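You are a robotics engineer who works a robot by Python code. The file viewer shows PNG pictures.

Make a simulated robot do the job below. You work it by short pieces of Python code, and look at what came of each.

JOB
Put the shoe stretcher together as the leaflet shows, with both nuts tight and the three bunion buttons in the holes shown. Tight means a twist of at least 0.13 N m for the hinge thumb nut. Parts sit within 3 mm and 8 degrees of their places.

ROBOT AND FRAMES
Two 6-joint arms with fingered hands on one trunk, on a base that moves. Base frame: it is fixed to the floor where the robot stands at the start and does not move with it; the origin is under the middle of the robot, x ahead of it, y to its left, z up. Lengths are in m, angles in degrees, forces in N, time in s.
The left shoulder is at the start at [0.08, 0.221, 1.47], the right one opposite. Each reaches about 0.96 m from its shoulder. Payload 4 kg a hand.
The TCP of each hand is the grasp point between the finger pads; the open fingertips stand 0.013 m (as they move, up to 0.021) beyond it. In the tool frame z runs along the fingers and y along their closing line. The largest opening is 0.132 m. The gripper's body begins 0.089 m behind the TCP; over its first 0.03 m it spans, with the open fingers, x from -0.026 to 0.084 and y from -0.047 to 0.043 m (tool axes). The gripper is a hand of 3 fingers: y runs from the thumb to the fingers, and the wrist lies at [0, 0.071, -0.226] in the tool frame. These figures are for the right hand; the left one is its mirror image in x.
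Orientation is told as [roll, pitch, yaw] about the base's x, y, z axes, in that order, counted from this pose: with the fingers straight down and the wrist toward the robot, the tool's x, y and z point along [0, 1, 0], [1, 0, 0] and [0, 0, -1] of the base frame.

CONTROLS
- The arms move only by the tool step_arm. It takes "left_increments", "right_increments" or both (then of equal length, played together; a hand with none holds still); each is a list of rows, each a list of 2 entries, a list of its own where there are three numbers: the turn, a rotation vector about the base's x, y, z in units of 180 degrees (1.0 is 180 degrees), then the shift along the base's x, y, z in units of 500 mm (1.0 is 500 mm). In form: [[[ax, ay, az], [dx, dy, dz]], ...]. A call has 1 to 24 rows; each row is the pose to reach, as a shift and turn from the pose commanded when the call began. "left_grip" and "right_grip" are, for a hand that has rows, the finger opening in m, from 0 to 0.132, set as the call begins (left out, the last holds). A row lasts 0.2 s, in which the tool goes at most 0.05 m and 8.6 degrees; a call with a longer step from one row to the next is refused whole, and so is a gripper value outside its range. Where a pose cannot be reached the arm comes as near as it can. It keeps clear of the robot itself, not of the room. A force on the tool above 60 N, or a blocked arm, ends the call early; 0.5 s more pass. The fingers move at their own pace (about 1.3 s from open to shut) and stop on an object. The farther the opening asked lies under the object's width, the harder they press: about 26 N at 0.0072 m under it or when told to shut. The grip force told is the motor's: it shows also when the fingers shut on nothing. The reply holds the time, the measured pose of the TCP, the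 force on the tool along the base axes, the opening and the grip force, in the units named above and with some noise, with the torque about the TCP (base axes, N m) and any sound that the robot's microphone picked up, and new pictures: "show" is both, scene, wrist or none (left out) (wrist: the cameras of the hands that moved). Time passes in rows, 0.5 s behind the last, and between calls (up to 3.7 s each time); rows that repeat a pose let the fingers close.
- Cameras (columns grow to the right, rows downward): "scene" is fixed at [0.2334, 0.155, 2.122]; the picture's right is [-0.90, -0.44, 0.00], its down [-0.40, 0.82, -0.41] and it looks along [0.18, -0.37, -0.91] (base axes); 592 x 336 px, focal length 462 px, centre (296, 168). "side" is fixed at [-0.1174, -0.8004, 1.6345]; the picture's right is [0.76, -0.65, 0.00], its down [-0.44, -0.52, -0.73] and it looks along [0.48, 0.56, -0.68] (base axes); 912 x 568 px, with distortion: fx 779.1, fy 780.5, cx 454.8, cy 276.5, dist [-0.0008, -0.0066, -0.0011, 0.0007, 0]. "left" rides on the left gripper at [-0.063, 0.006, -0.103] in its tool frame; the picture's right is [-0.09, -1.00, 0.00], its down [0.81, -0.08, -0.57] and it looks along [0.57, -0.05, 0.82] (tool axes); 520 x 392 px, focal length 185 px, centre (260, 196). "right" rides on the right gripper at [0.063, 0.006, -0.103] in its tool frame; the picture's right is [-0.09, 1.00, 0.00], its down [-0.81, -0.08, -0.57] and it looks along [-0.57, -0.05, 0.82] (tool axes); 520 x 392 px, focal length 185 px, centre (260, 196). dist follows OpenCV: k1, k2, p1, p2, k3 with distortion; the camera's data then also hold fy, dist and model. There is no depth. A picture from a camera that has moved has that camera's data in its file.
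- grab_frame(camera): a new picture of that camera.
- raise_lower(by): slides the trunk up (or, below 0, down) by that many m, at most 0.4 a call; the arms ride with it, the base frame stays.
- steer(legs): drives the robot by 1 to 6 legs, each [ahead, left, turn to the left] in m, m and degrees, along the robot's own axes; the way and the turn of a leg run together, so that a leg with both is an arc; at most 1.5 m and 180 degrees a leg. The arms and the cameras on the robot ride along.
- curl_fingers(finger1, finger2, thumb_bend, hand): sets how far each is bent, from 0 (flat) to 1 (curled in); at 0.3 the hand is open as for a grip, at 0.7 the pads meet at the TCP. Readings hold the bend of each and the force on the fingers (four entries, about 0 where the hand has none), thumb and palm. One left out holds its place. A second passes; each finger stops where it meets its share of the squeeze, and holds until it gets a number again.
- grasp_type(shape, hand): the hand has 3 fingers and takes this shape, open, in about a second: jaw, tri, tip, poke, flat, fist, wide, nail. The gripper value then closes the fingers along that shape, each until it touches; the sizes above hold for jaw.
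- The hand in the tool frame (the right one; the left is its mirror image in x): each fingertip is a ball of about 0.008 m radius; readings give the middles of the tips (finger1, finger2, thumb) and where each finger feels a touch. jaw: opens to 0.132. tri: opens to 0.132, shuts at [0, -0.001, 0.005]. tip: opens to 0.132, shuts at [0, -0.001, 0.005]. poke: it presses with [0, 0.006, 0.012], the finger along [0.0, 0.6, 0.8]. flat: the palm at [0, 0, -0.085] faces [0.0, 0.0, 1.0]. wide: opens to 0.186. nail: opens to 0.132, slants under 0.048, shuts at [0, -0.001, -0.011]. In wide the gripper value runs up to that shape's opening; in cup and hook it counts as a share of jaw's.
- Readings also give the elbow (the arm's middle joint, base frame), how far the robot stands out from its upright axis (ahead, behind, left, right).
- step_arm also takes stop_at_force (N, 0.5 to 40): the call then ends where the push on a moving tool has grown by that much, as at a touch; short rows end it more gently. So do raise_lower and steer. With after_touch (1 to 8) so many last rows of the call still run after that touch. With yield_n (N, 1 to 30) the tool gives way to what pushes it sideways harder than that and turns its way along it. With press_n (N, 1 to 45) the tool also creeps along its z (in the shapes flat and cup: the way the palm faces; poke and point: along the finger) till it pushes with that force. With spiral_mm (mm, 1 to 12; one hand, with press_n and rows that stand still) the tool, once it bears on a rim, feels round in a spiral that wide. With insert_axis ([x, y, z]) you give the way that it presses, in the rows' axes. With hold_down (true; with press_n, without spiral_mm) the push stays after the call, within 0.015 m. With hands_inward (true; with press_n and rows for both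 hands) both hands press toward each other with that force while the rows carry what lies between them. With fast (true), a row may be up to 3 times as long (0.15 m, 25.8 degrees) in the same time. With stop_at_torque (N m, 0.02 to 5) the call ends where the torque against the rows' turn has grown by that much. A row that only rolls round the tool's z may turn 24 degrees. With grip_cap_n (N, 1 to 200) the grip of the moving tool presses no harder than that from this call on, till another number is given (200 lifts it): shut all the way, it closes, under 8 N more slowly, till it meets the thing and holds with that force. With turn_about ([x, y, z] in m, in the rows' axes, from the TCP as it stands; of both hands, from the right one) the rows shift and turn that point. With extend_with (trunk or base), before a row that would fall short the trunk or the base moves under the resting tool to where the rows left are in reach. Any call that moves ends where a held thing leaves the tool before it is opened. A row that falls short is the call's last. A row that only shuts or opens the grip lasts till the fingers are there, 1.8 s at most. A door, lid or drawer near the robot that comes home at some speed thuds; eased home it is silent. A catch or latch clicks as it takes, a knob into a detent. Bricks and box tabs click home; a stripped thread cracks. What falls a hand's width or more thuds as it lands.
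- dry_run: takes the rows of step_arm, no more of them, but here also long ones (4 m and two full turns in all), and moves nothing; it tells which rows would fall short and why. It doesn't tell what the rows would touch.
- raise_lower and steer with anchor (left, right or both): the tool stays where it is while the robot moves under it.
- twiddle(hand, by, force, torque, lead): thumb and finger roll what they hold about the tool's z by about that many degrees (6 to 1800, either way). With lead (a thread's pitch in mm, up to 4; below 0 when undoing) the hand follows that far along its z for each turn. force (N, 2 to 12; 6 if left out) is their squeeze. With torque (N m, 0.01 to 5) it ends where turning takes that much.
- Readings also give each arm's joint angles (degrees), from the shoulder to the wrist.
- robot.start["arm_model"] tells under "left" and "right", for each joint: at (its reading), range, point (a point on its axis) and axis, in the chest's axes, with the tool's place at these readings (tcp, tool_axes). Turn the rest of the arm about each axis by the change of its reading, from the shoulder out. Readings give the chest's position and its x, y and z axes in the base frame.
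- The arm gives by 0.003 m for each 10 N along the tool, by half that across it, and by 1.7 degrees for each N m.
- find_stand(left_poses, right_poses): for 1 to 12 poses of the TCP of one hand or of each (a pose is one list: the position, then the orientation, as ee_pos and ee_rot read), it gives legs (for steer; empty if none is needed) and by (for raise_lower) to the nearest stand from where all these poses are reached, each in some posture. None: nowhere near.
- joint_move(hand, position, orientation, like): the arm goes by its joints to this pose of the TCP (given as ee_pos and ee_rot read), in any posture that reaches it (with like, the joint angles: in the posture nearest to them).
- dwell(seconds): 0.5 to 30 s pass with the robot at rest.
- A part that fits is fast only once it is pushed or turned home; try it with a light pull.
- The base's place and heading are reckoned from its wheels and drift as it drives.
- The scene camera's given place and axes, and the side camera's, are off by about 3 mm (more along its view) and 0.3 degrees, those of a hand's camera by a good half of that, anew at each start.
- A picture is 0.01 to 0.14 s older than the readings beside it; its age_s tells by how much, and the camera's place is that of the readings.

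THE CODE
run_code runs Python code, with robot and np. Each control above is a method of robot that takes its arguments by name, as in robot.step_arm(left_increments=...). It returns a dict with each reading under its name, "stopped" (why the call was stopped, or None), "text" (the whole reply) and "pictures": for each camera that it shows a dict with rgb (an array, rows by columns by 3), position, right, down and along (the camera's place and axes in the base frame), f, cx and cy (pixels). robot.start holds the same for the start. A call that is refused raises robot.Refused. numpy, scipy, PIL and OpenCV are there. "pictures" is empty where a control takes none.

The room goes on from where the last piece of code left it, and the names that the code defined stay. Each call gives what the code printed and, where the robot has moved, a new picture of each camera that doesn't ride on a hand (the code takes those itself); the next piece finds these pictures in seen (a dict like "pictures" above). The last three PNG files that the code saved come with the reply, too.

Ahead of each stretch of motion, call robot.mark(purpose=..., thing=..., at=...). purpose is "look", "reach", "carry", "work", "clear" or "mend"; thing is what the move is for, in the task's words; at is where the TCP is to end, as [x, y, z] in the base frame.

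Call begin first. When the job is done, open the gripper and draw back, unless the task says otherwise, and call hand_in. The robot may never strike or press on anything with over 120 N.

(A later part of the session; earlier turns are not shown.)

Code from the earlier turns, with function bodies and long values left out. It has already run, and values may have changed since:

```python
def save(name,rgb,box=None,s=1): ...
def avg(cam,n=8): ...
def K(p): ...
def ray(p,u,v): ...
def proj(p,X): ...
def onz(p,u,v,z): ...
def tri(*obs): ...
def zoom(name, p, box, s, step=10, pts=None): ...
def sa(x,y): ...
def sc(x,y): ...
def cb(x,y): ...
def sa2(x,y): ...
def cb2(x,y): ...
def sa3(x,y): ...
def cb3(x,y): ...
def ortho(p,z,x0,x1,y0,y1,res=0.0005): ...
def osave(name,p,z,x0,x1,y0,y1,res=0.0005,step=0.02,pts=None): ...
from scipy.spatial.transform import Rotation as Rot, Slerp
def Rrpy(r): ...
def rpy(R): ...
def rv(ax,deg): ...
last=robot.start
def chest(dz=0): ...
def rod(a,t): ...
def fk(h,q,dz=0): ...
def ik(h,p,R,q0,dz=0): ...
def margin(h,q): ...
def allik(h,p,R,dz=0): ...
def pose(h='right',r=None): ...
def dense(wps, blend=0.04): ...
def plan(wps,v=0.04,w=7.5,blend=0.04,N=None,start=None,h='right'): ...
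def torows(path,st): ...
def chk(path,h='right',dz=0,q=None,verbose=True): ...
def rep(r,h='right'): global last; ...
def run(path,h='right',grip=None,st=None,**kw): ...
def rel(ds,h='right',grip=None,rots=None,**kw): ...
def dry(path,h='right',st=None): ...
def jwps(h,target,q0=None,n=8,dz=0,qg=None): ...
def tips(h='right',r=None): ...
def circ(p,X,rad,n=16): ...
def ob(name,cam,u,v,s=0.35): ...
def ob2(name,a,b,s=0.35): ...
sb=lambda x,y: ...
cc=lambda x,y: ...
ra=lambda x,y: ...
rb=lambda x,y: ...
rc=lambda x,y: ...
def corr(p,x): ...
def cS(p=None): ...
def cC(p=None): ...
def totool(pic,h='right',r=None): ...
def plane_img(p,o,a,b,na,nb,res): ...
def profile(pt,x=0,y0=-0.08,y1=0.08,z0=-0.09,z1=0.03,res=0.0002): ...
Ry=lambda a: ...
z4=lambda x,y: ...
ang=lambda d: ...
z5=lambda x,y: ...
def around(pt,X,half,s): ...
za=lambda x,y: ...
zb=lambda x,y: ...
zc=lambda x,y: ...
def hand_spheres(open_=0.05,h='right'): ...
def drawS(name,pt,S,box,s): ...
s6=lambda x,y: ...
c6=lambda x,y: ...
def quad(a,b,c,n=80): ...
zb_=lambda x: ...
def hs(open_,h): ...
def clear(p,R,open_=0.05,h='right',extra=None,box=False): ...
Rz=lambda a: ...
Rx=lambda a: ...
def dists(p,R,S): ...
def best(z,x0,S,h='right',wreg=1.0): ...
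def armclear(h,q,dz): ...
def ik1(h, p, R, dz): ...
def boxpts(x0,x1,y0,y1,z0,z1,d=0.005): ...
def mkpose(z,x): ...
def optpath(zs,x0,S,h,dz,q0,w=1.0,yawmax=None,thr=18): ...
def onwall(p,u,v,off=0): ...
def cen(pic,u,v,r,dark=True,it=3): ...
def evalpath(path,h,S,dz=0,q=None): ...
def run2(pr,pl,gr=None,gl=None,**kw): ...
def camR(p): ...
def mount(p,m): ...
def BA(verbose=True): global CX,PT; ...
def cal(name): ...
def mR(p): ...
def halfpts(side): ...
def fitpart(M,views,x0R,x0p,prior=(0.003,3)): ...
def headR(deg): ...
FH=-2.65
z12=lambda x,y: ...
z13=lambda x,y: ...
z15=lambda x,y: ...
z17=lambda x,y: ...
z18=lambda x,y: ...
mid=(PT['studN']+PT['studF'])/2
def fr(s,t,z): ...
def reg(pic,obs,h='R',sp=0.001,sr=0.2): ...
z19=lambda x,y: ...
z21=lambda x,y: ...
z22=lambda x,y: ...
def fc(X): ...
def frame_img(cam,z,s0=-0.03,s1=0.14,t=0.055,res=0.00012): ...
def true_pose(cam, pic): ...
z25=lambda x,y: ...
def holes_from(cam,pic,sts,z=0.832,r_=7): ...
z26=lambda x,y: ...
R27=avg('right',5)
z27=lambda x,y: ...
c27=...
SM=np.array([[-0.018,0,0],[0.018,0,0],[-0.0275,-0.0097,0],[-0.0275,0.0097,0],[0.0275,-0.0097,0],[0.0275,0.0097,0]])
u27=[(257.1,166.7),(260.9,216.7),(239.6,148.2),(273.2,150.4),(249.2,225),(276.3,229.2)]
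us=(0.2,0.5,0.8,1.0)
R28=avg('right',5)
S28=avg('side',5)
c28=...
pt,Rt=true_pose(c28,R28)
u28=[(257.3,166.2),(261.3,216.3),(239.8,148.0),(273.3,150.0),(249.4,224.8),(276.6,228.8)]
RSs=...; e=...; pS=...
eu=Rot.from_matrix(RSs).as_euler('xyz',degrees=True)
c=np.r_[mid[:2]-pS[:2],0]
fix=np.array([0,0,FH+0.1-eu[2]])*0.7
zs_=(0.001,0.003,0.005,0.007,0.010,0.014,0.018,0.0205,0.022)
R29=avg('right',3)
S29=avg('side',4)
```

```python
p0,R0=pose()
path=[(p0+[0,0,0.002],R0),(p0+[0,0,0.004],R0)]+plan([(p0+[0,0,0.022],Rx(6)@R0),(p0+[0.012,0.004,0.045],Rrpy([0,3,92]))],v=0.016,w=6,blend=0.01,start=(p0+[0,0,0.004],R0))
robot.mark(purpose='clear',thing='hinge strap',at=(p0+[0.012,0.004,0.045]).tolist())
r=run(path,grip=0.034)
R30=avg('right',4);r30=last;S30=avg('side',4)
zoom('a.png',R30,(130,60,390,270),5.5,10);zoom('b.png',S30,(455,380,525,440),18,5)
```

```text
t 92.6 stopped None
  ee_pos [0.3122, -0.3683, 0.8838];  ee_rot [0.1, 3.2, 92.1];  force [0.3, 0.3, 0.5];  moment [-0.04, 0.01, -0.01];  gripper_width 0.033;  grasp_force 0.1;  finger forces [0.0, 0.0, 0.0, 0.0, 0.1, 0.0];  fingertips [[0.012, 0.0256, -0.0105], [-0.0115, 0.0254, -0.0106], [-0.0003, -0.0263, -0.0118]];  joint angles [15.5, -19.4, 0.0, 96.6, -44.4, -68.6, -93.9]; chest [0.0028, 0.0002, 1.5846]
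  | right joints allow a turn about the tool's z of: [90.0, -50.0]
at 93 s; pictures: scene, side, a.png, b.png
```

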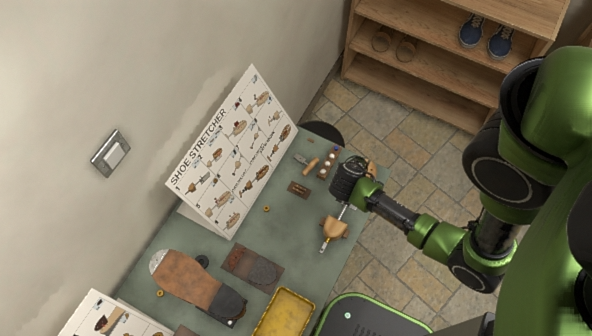

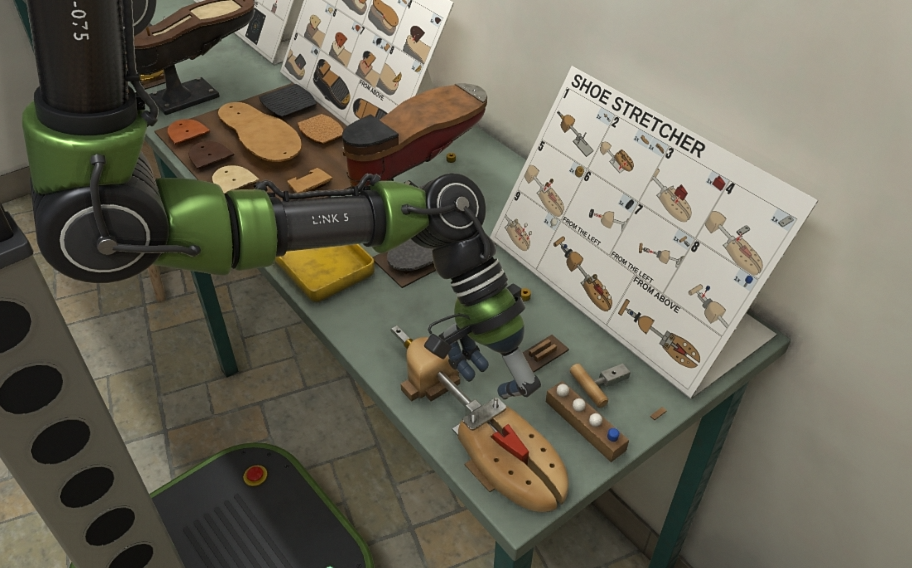

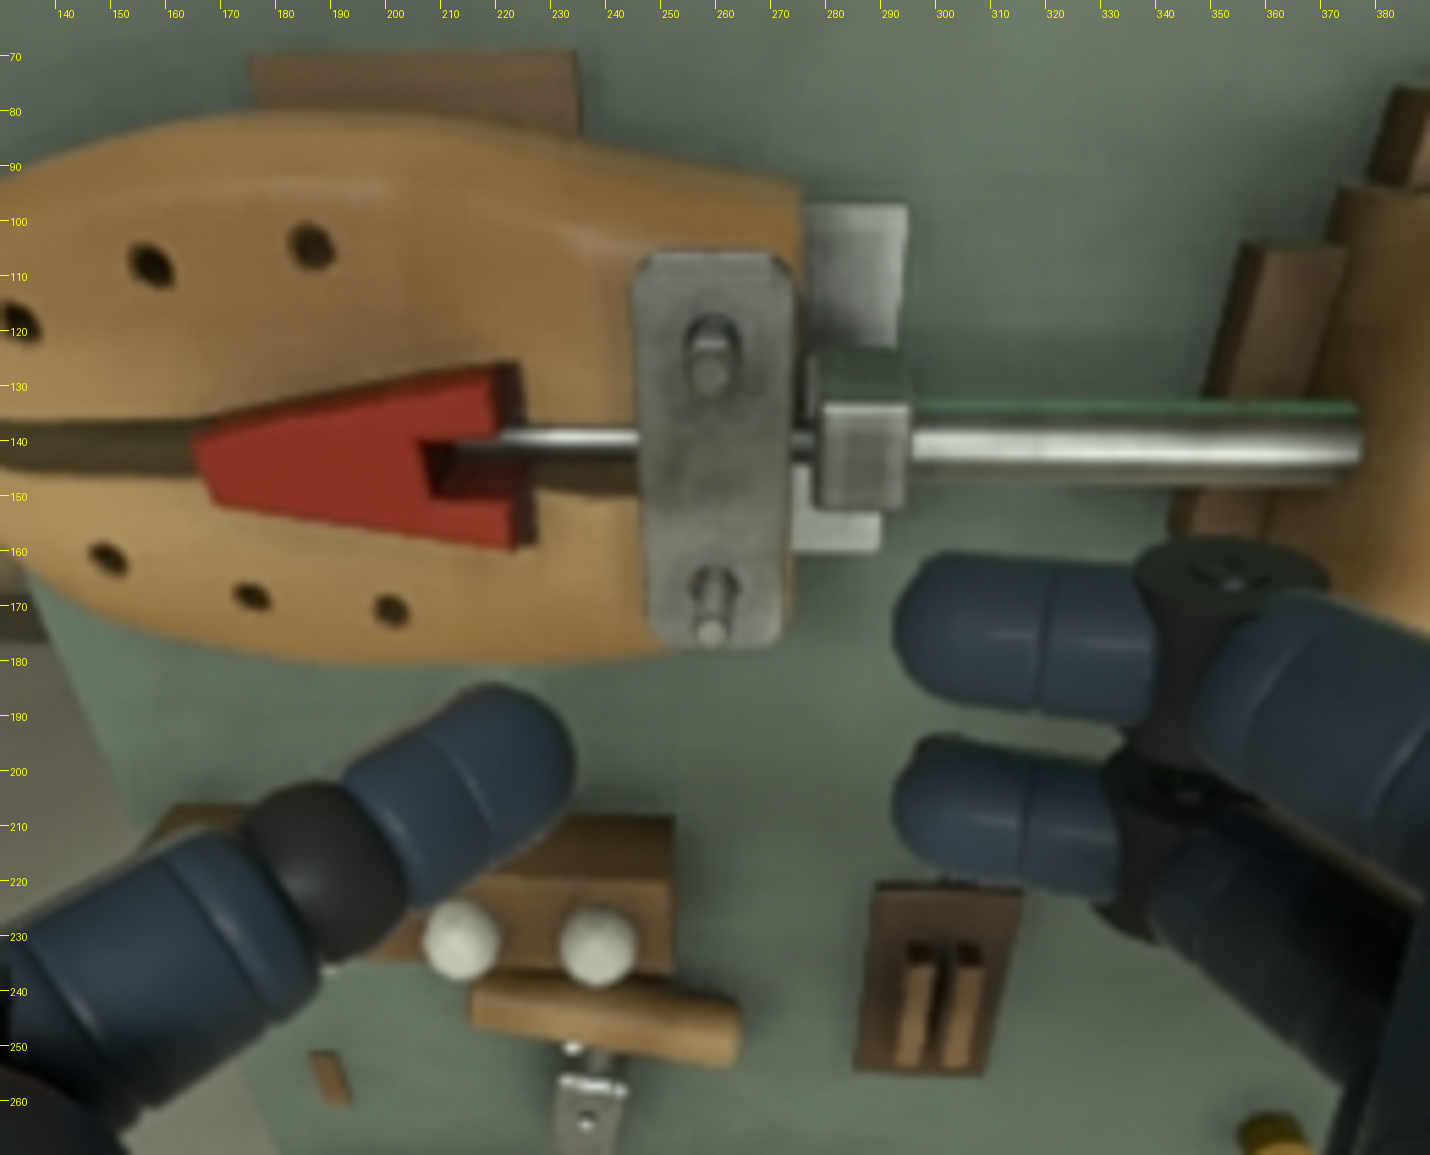

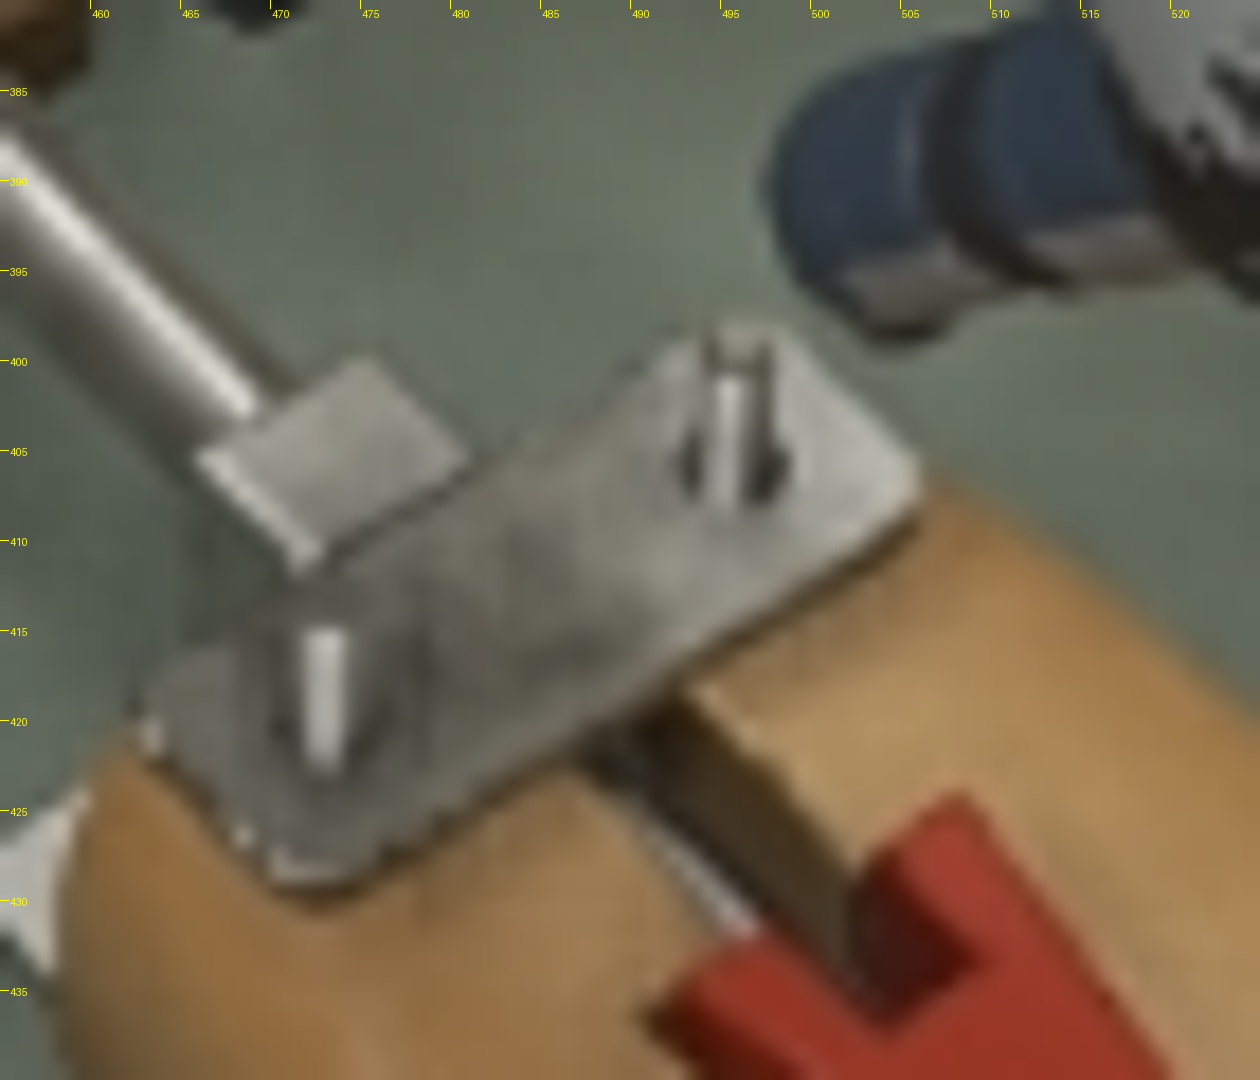

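```python
S31=avg('side',12);C31=avg('scene',12);R31=avg('right',8)
save('a.png',S31['rgb'],None,1.6)
save('b.png',R31['rgb'],None,2.4)
u,v=proj(cS(S31),PT['nut1']);print(u,v)
zoom('c.png',S31,(int(u)-30,int(v)-25,int(u)+30,int(v)+25),16,pts=[(u,v)])
```

```text
525.276311363082 292.1804637571316
at 93 s; pictures: a.png, b.png, c.png
```

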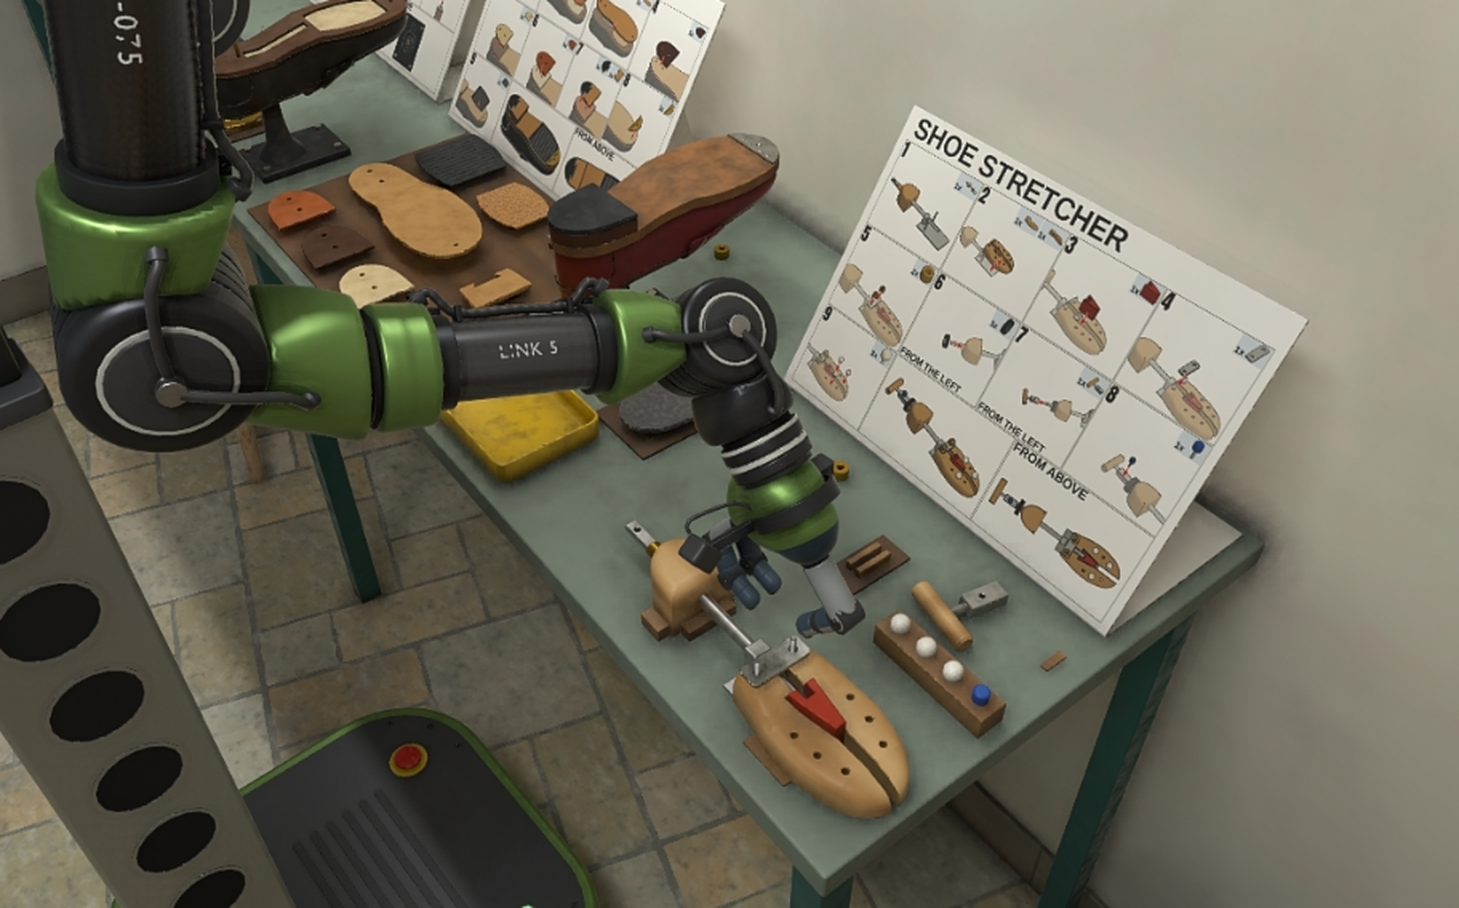

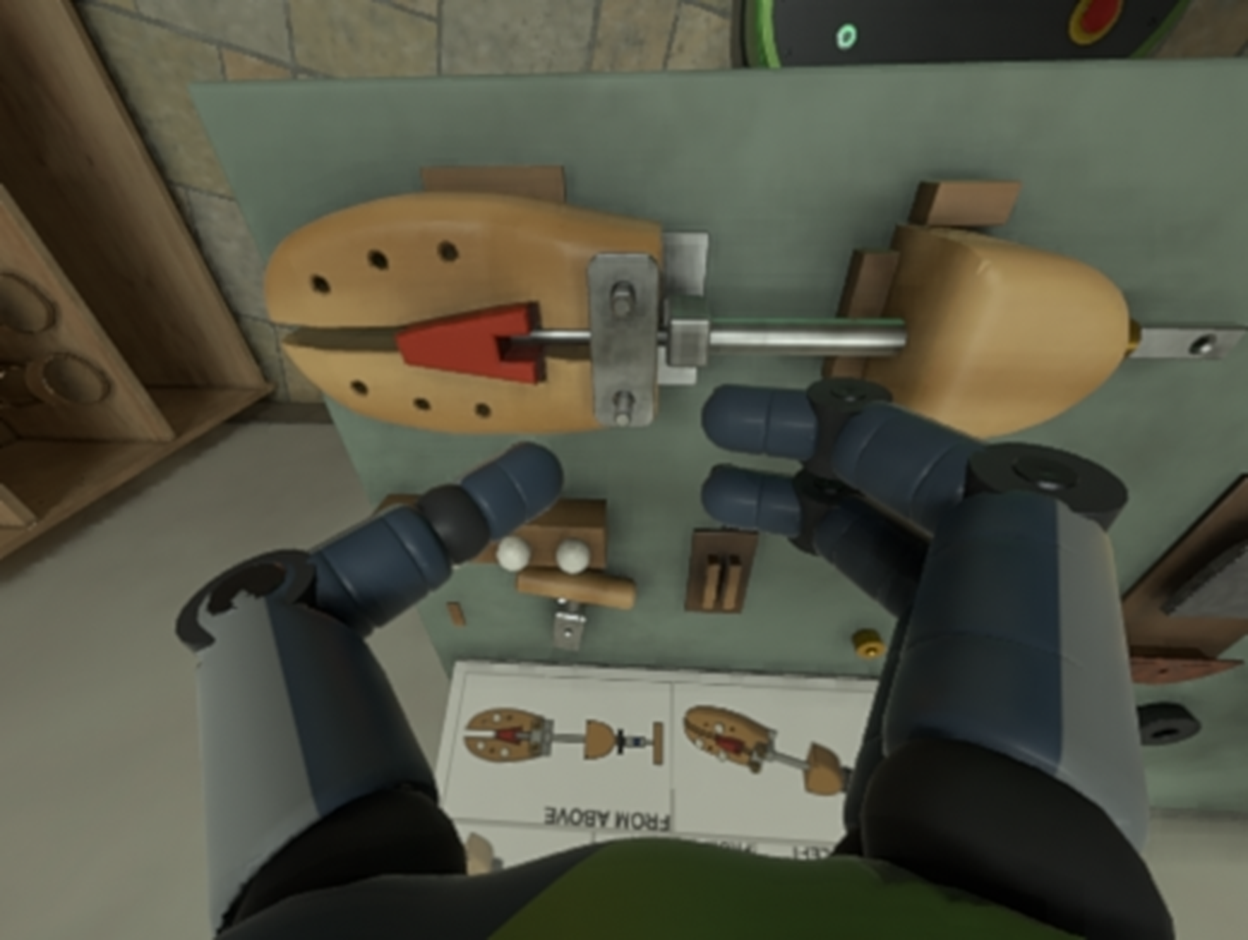

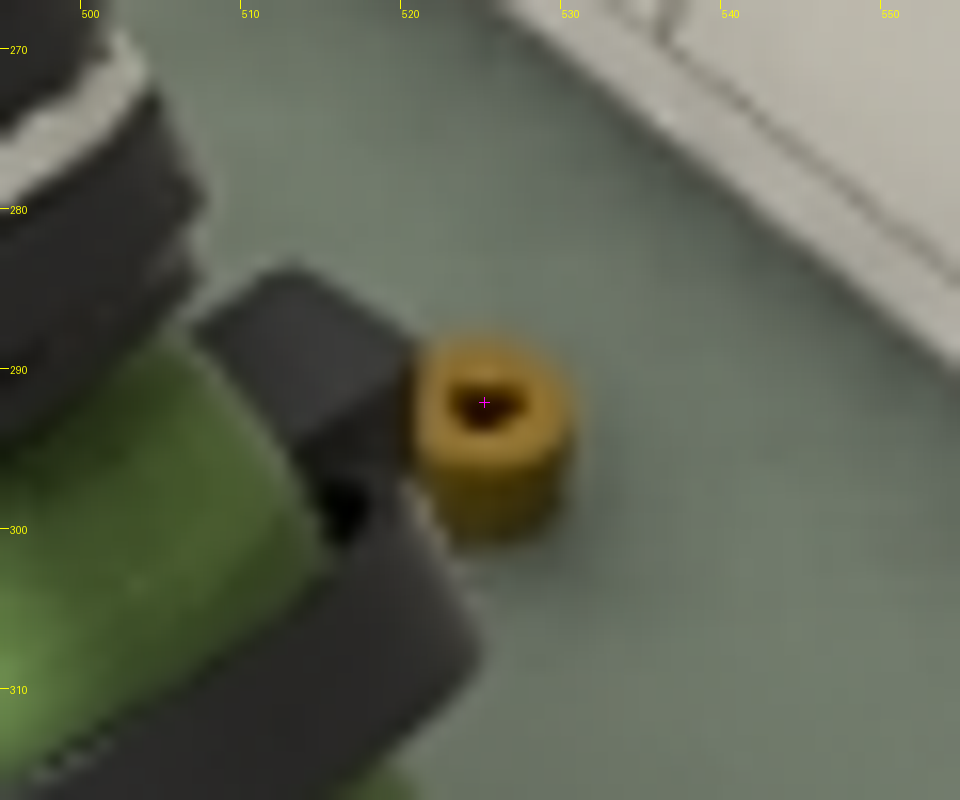

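```python
Rn=Rrpy([0,0,115]);n1=np.array([0.5163,-0.2265,0.812])
hov=n1-Rn@np.array([0,0.002,0]);hov[2]=0.862
p0,R0=pose()
path=plan([(np.array([0.40,-0.315,0.905]),Rrpy([0,1.5,102])),(hov,Rn)],v=0.042,w=7.5,blend=0.06)
evalpath(path,'right',hs(0.132,'right'))
print(dry(path))
print(dists(hov,Rn,hs(0.132,'right')),dists(hov-[0,0,0.047],Rn,hs(0.03,'right')))
```

```text
n 8 margin [45, 43, 41, 42, 43, 45, 47, 48]
 clear [196, 176, 158, 128, 94, 59, 37, 25] arm 155
every row is in reach
[0.1745 0.0251 0.3467 0.0678 0.2515 0.2086] [0.1606 0.024  0.3533 0.0866 0.2714 0.2117]
at 93 s; pictures: scene, side
```

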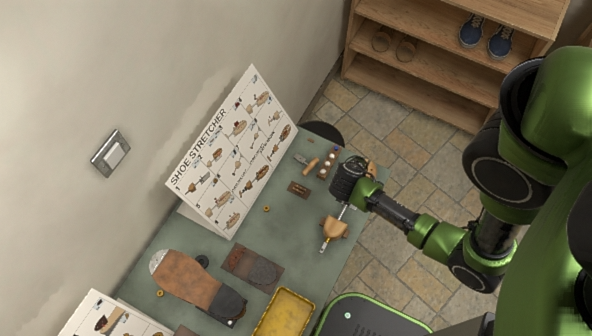

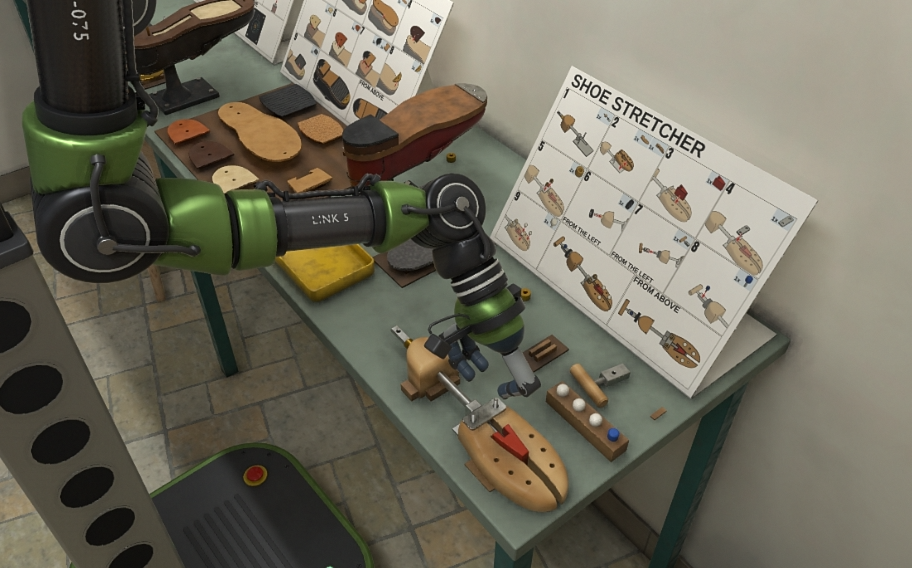

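```python
Rn=Rrpy([0,0,102])
hov=n1-Rn@np.array([0,0.002,0]);hov[2]=0.860
print(dists(hov,Rn,hs(0.132,'right')),dists(hov-[0,0,0.046],Rn,hs(0.03,'right')),ik1('right',hov-[0,0,0.047],Rn,0))
path=plan([(np.array([0.40,-0.315,0.90]),Rrpy([0,1.5,97])),(hov,Rn)],v=0.042,w=7.5,blend=0.06)
print(dry(path+[(hov-[0,0,0.047],Rn)]))
robot.mark(purpose='reach',thing='first hinge thumb nut',at=[0.5165,-0.2285,0.815])
run(path)
rep(robot.grasp_type(shape='tip',hand='right'))
R32=avg('right',8);save('a.png',R32['rgb'],None,2.4)
```

```text
[0.1653 0.038  0.3385 0.0644 0.2379 0.2088] [0.1509 0.0296 0.3425 0.0858 0.2585 0.2088] [array([ -8.2627,  17.2973,   0.    ,  43.4398, -44.657 , -65.8004, -72.8225])]
every row is in reach
t 94.8 stopped None
  ee_pos [0.5165, -0.226, 0.8603];  ee_rot [0.1, 0.1, 101.7];  force [0.0, -0.7, -0.6];  moment [0.02, 0.02, 0.0];  gripper_width 0.033;  grasp_force 0.0;  finger forces [0.1, 0.0, 0.1, 0.0, 0.0, 0.0];  fingertips [[0.012, 0.0256, -0.0105], [-0.0115, 0.0254, -0.0106], [-0.0003, -0.0263, -0.0118]];  joint angles [-8.6, 11.0, 0.0, 61.8, -41.8, -74.9, -80.9]; chest [0.0034, 0.0006, 1.5856]
  | right joints allow a turn about the tool's z of: [270.0, -70.0]
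t 95.7 stopped None
  ee_pos [0.5166, -0.2263, 0.8605];  ee_rot [0.0, 0.1, 101.7];  force [0.8, 0.6, -0.1];  moment [-0.01, 0.02, 0.05];  gripper_width 0.1313;  grasp_force 0.1;  finger forces [0.0, 0.1, 0.0, 0.1, 0.0, 0.0];  fingertips [[0.0123, 0.074, 0.0055], [-0.0121, 0.0743, 0.0051], [-0.0002, -0.0731, 0.0047]];  joint angles [-8.6, 11.0, 0.0, 61.9, -41.8, -74.9, -81.0]; chest [0.0035, 0.0006, 1.5856]
at 96 s; pictures: scene, side, a.png
```

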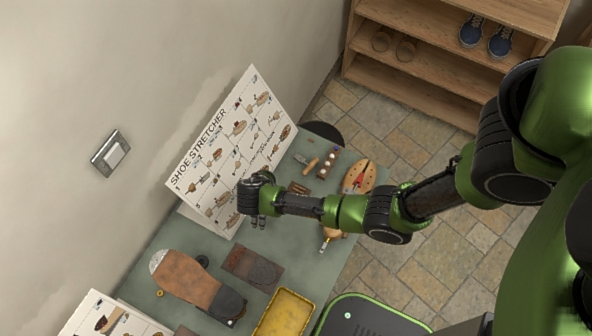

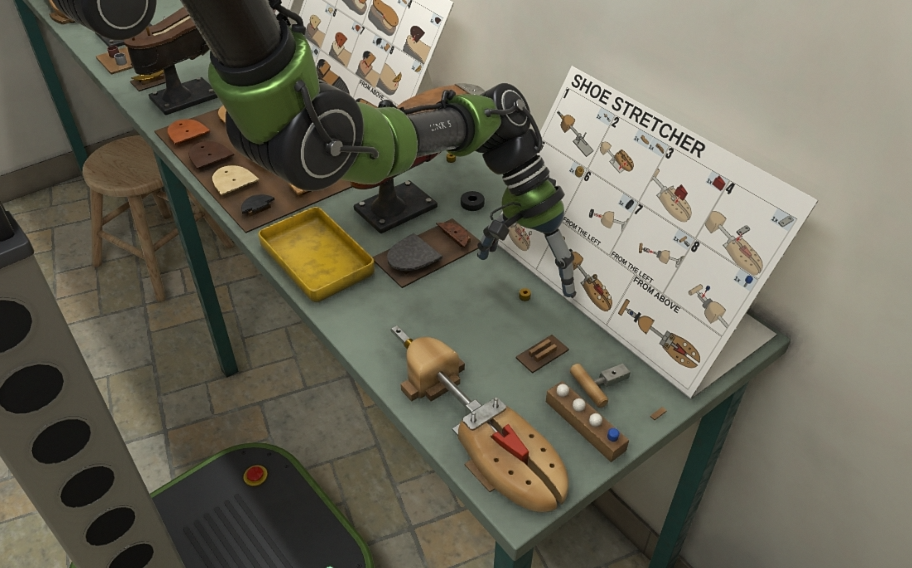

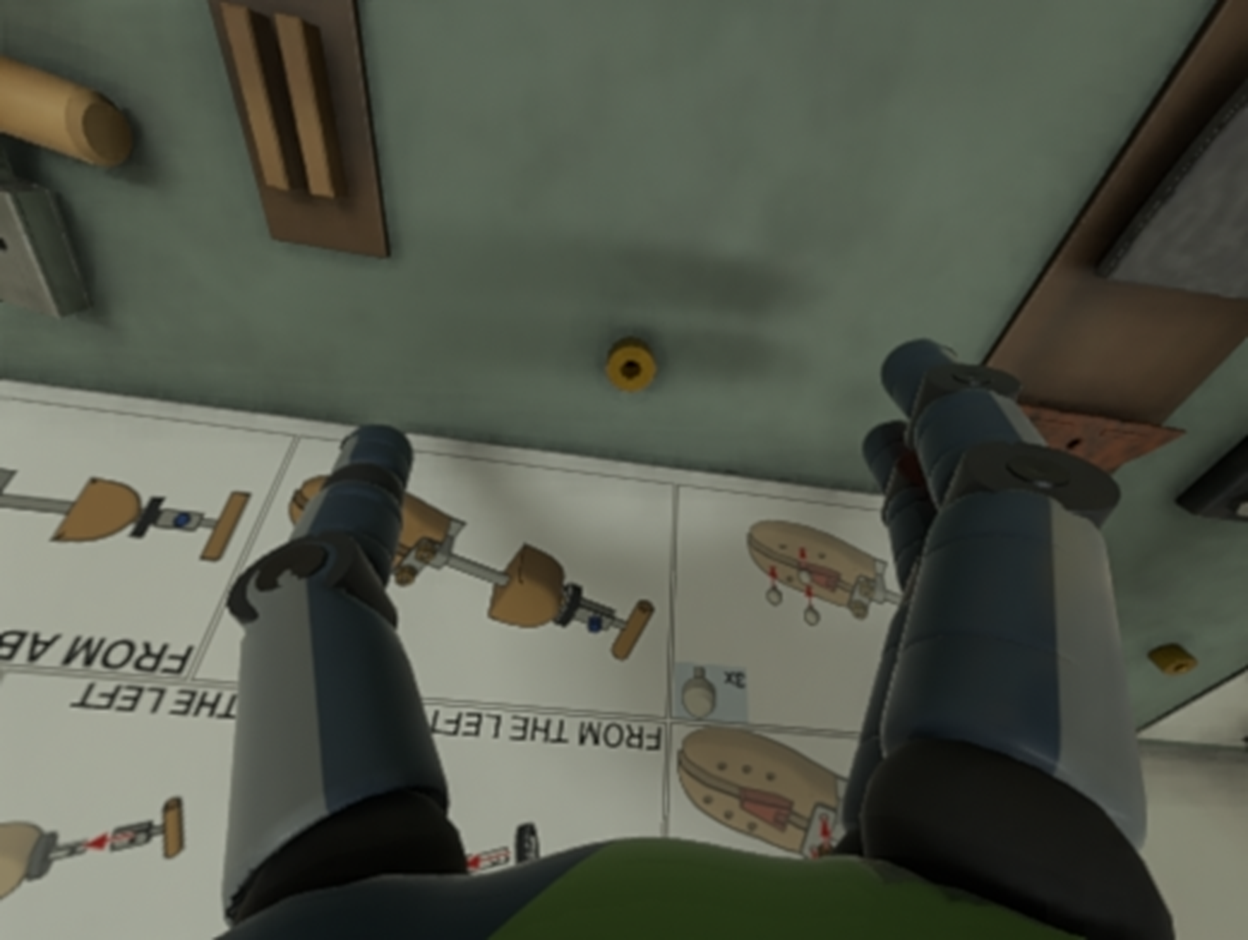

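```python
S32=avg('side',8)
c=mR(R32);u,v=cen(R32,263,154,7);print(u,v)
zoom('a.png',R32,(243,132,283,172),20,pts=[(u,v)])
X=onz(c,u,v,0.812);p,R=pose();print(X,R.T@(X-p))
us,vs=cen(S32,525.3,292.3,3.5);print(us,vs,tri((c,u,v),(cS(S32),us,vs)))
```

```text
262.8773117569353 154.08570013210038
[ 0.5159 -0.2243  0.812 ] [0.0002 0.0021 0.0485]
525.4541666666667 292.3513888888889 (array([ 0.518 , -0.2245,  0.809 ]), [0.0008, 0.0008])
at 96 s; pictures: a.png
```

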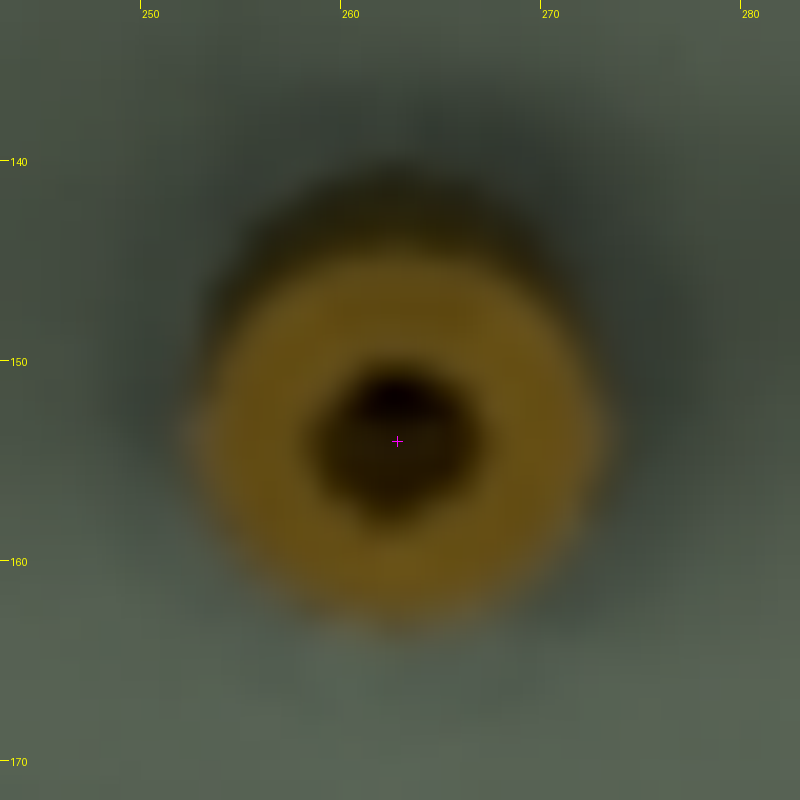

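```python
zs=[0.005,0.010,0.015,0.020,0.025,0.030,0.035,0.039,0.042,0.044,0.0455,0.047,0.0485,0.050]
r=rel([[0,0,-z] for z in zs],grip=0.024,stop_at_force=2.5)
R33=avg('right',8);zoom('a.png',R33,(190,130,350,260),7)
```

```text
t 98.8 stopped stopped in row 13 (right hand): the force on the tool changed by as much as was asked; the commanded pose now lies on the row's line, as far along as the tool got
  ee_pos [0.5178, -0.2272, 0.8143];  ee_rot [0.1, 0.1, 101.7];  force [0.4, -0.5, -0.2];  moment [0.04, 0.0, -0.04];  gripper_width 0.0246;  grasp_force 0.1;  finger forces [0.3, 0.0, 0.1, 0.0, 0.1, 0.1];  fingertips [[0.0117, 0.0207, 0.0054], [-0.012, 0.0198, 0.0053], [-0.0007, -0.0207, 0.0037]];  joint angles [-8.5, 16.1, 0.0, 46.1, -44.3, -66.9, -73.3]; chest [0.0046, -0.0005, 1.5839]
  | right joints allow a turn about the tool's z of: [40.0, -70.0]
  | stopped in row 13 (right hand): the force on the tool changed by as much as was asked; the commanded pose now lies on the row's line, as far along as the tool got
at 99 s; pictures: scene, side, a.png
```

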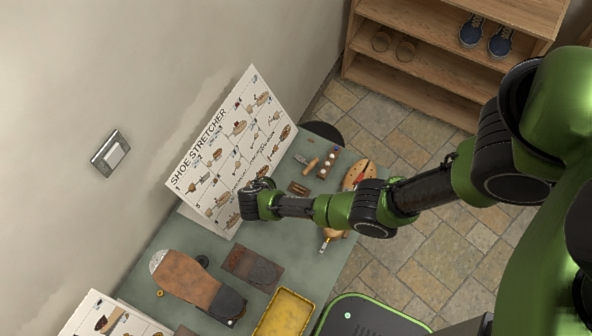

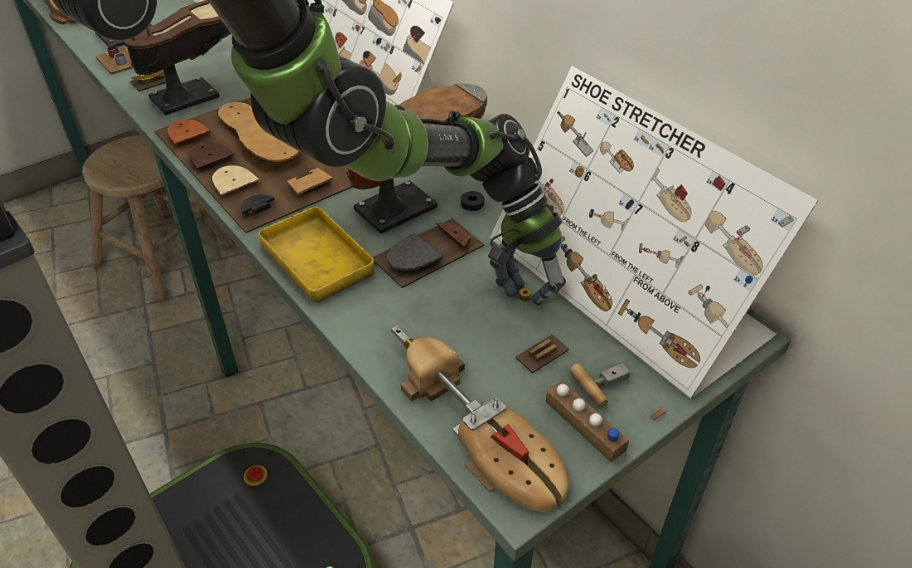

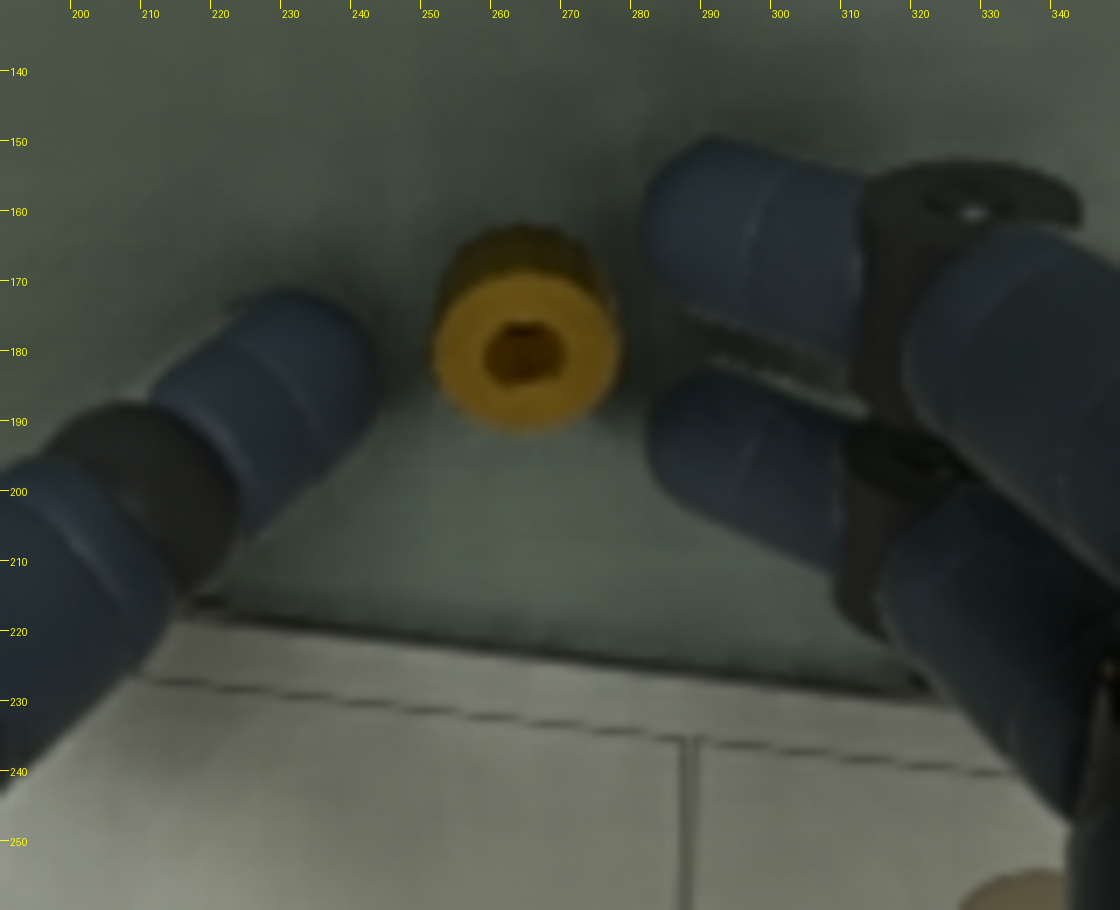

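```python
tc=totool(mR(R33));u,v=cen(R33,265,180.5,9);print(u,v,[onz(tc,u,v,z).round(4) for z in(0.002,0.003,0.004)],onz(tc,252,180.5,0.003)-onz(tc,278.5,180.5,0.003))
r=rel([[0,0,0]]*3,grip=0.0,grip_cap_n=9,press_n=1.5)
R34=avg('right',8);zoom('a.png',R34,(190,130,350,260),7)
```

```text
264.9788547904192 180.58982035928145 [array([0.0012, 0.0028, 0.002 ]), array([0.0006, 0.0028, 0.003 ]), array([0.    , 0.0028, 0.004 ])] [ 0.0016 -0.0172  0.    ]
t 101.2 stopped None
  ee_pos [0.5169, -0.2283, 0.8133];  ee_rot [0.1, 0.1, 101.7];  force [0.0, 1.0, 2.2];  moment [0.0, 0.0, -0.03];  gripper_width 0.0094;  grasp_force 8.5;  finger forces [5.4, 3.2, 0.0, 0.0, 7.2, 0.1];  fingertips [[0.0125, 0.0121, 0.0052], [-0.0122, 0.0114, 0.0049], [0.0, -0.013, 0.0047]];  joint angles [-8.5, 16.1, 0.0, 45.9, -44.3, -66.9, -73.2]; chest [0.0034, 0.0002, 1.5846]
  | left_mean force: [-0.24, -0.2, -0.09]
  | right_mean force: [-0.35, 0.17, 1.76]
  | right_touch: [[0.0083, 0.0088, 0.007], [-0.006, 0.0082, 0.0048], [0.0013, -0.0063, 0.0044]]
  | right joints allow a turn about the tool's z of: [40.0, -70.0]
at 101 s; pictures: scene, side, a.png
```

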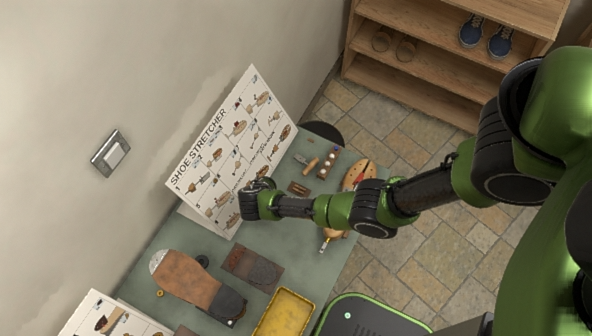

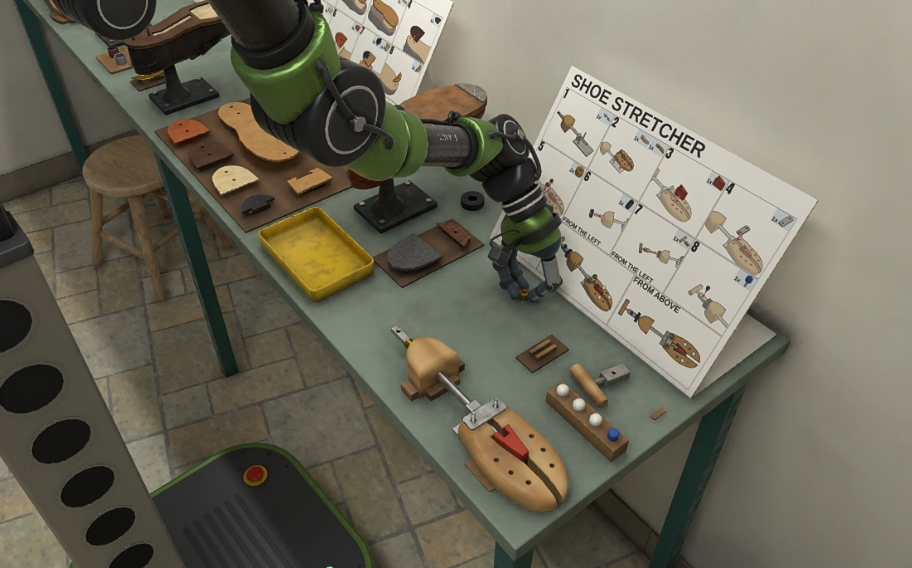

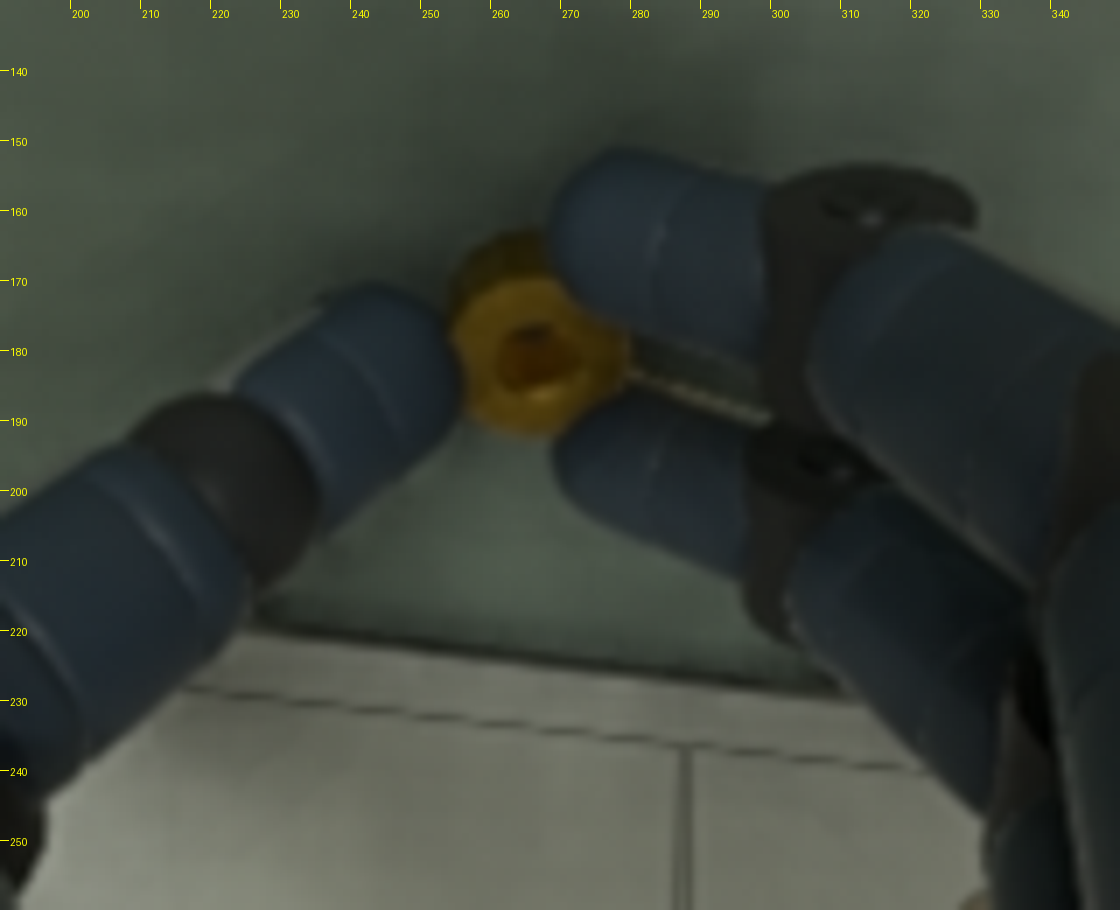

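```python
p0,R0=pose()
Rs=Rrpy([0,0,102]);off=np.array([0.0003,0.0033,0])
hov=PT['studF']-Rs@off+[-0.001,0.001,0];hov[2]=0.879
path=plan([(p0+[0,0,0.03],R0),(np.array([0.44,-0.29,0.895]),Rs),(hov+[0.012,0.008,0.014],Rs),(hov,Rs)],v=0.036,w=7.5,blend=0.03)
print(len(path),dry(path),[p.round(3).tolist() for p,R in path[:4]])
robot.mark(purpose='carry',thing='first hinge thumb nut',at=[hov[0],hov[1],0.858])
run(path)
R35=avg('right',10);S35=avg('side',8);save('b.png',R35['rgb'],None,2.4);zoom('a.png',R35,(190,110,350,240),7)
```

```text
10 every row is in reach [[0.517, -0.228, 0.83], [0.5, -0.242, 0.854], [0.477, -0.26, 0.87], [0.454, -0.279, 0.885]]
t 103.7 stopped None
  ee_pos [0.3218, -0.372, 0.8798];  ee_rot [-0.4, -0.1, 102.4];  force [-0.3, 0.6, -0.1];  moment [-0.01, 0.01, 0.01];  gripper_width 0.0076;  grasp_force 9.1;  finger forces [5.2, 3.7, 0.1, 0.1, 7.8, 0.1];  fingertips [[0.0125, 0.0121, 0.0052], [-0.0122, 0.0114, 0.0049], [0.0, -0.013, 0.0047]];  joint angles [20.5, -19.1, 0.0, 96.5, -38.6, -59.2, -107.6]; chest [0.002, 0.0003, 1.5842]
  | right_touch: [[0.0066, 0.0077, 0.0057], [-0.0063, 0.0083, 0.0048], [0.001, -0.0056, 0.0039]]
  | right joints allow a turn about the tool's z of: [100.0, -40.0]
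at 104 s; pictures: scene, side, b.png, a.png
```

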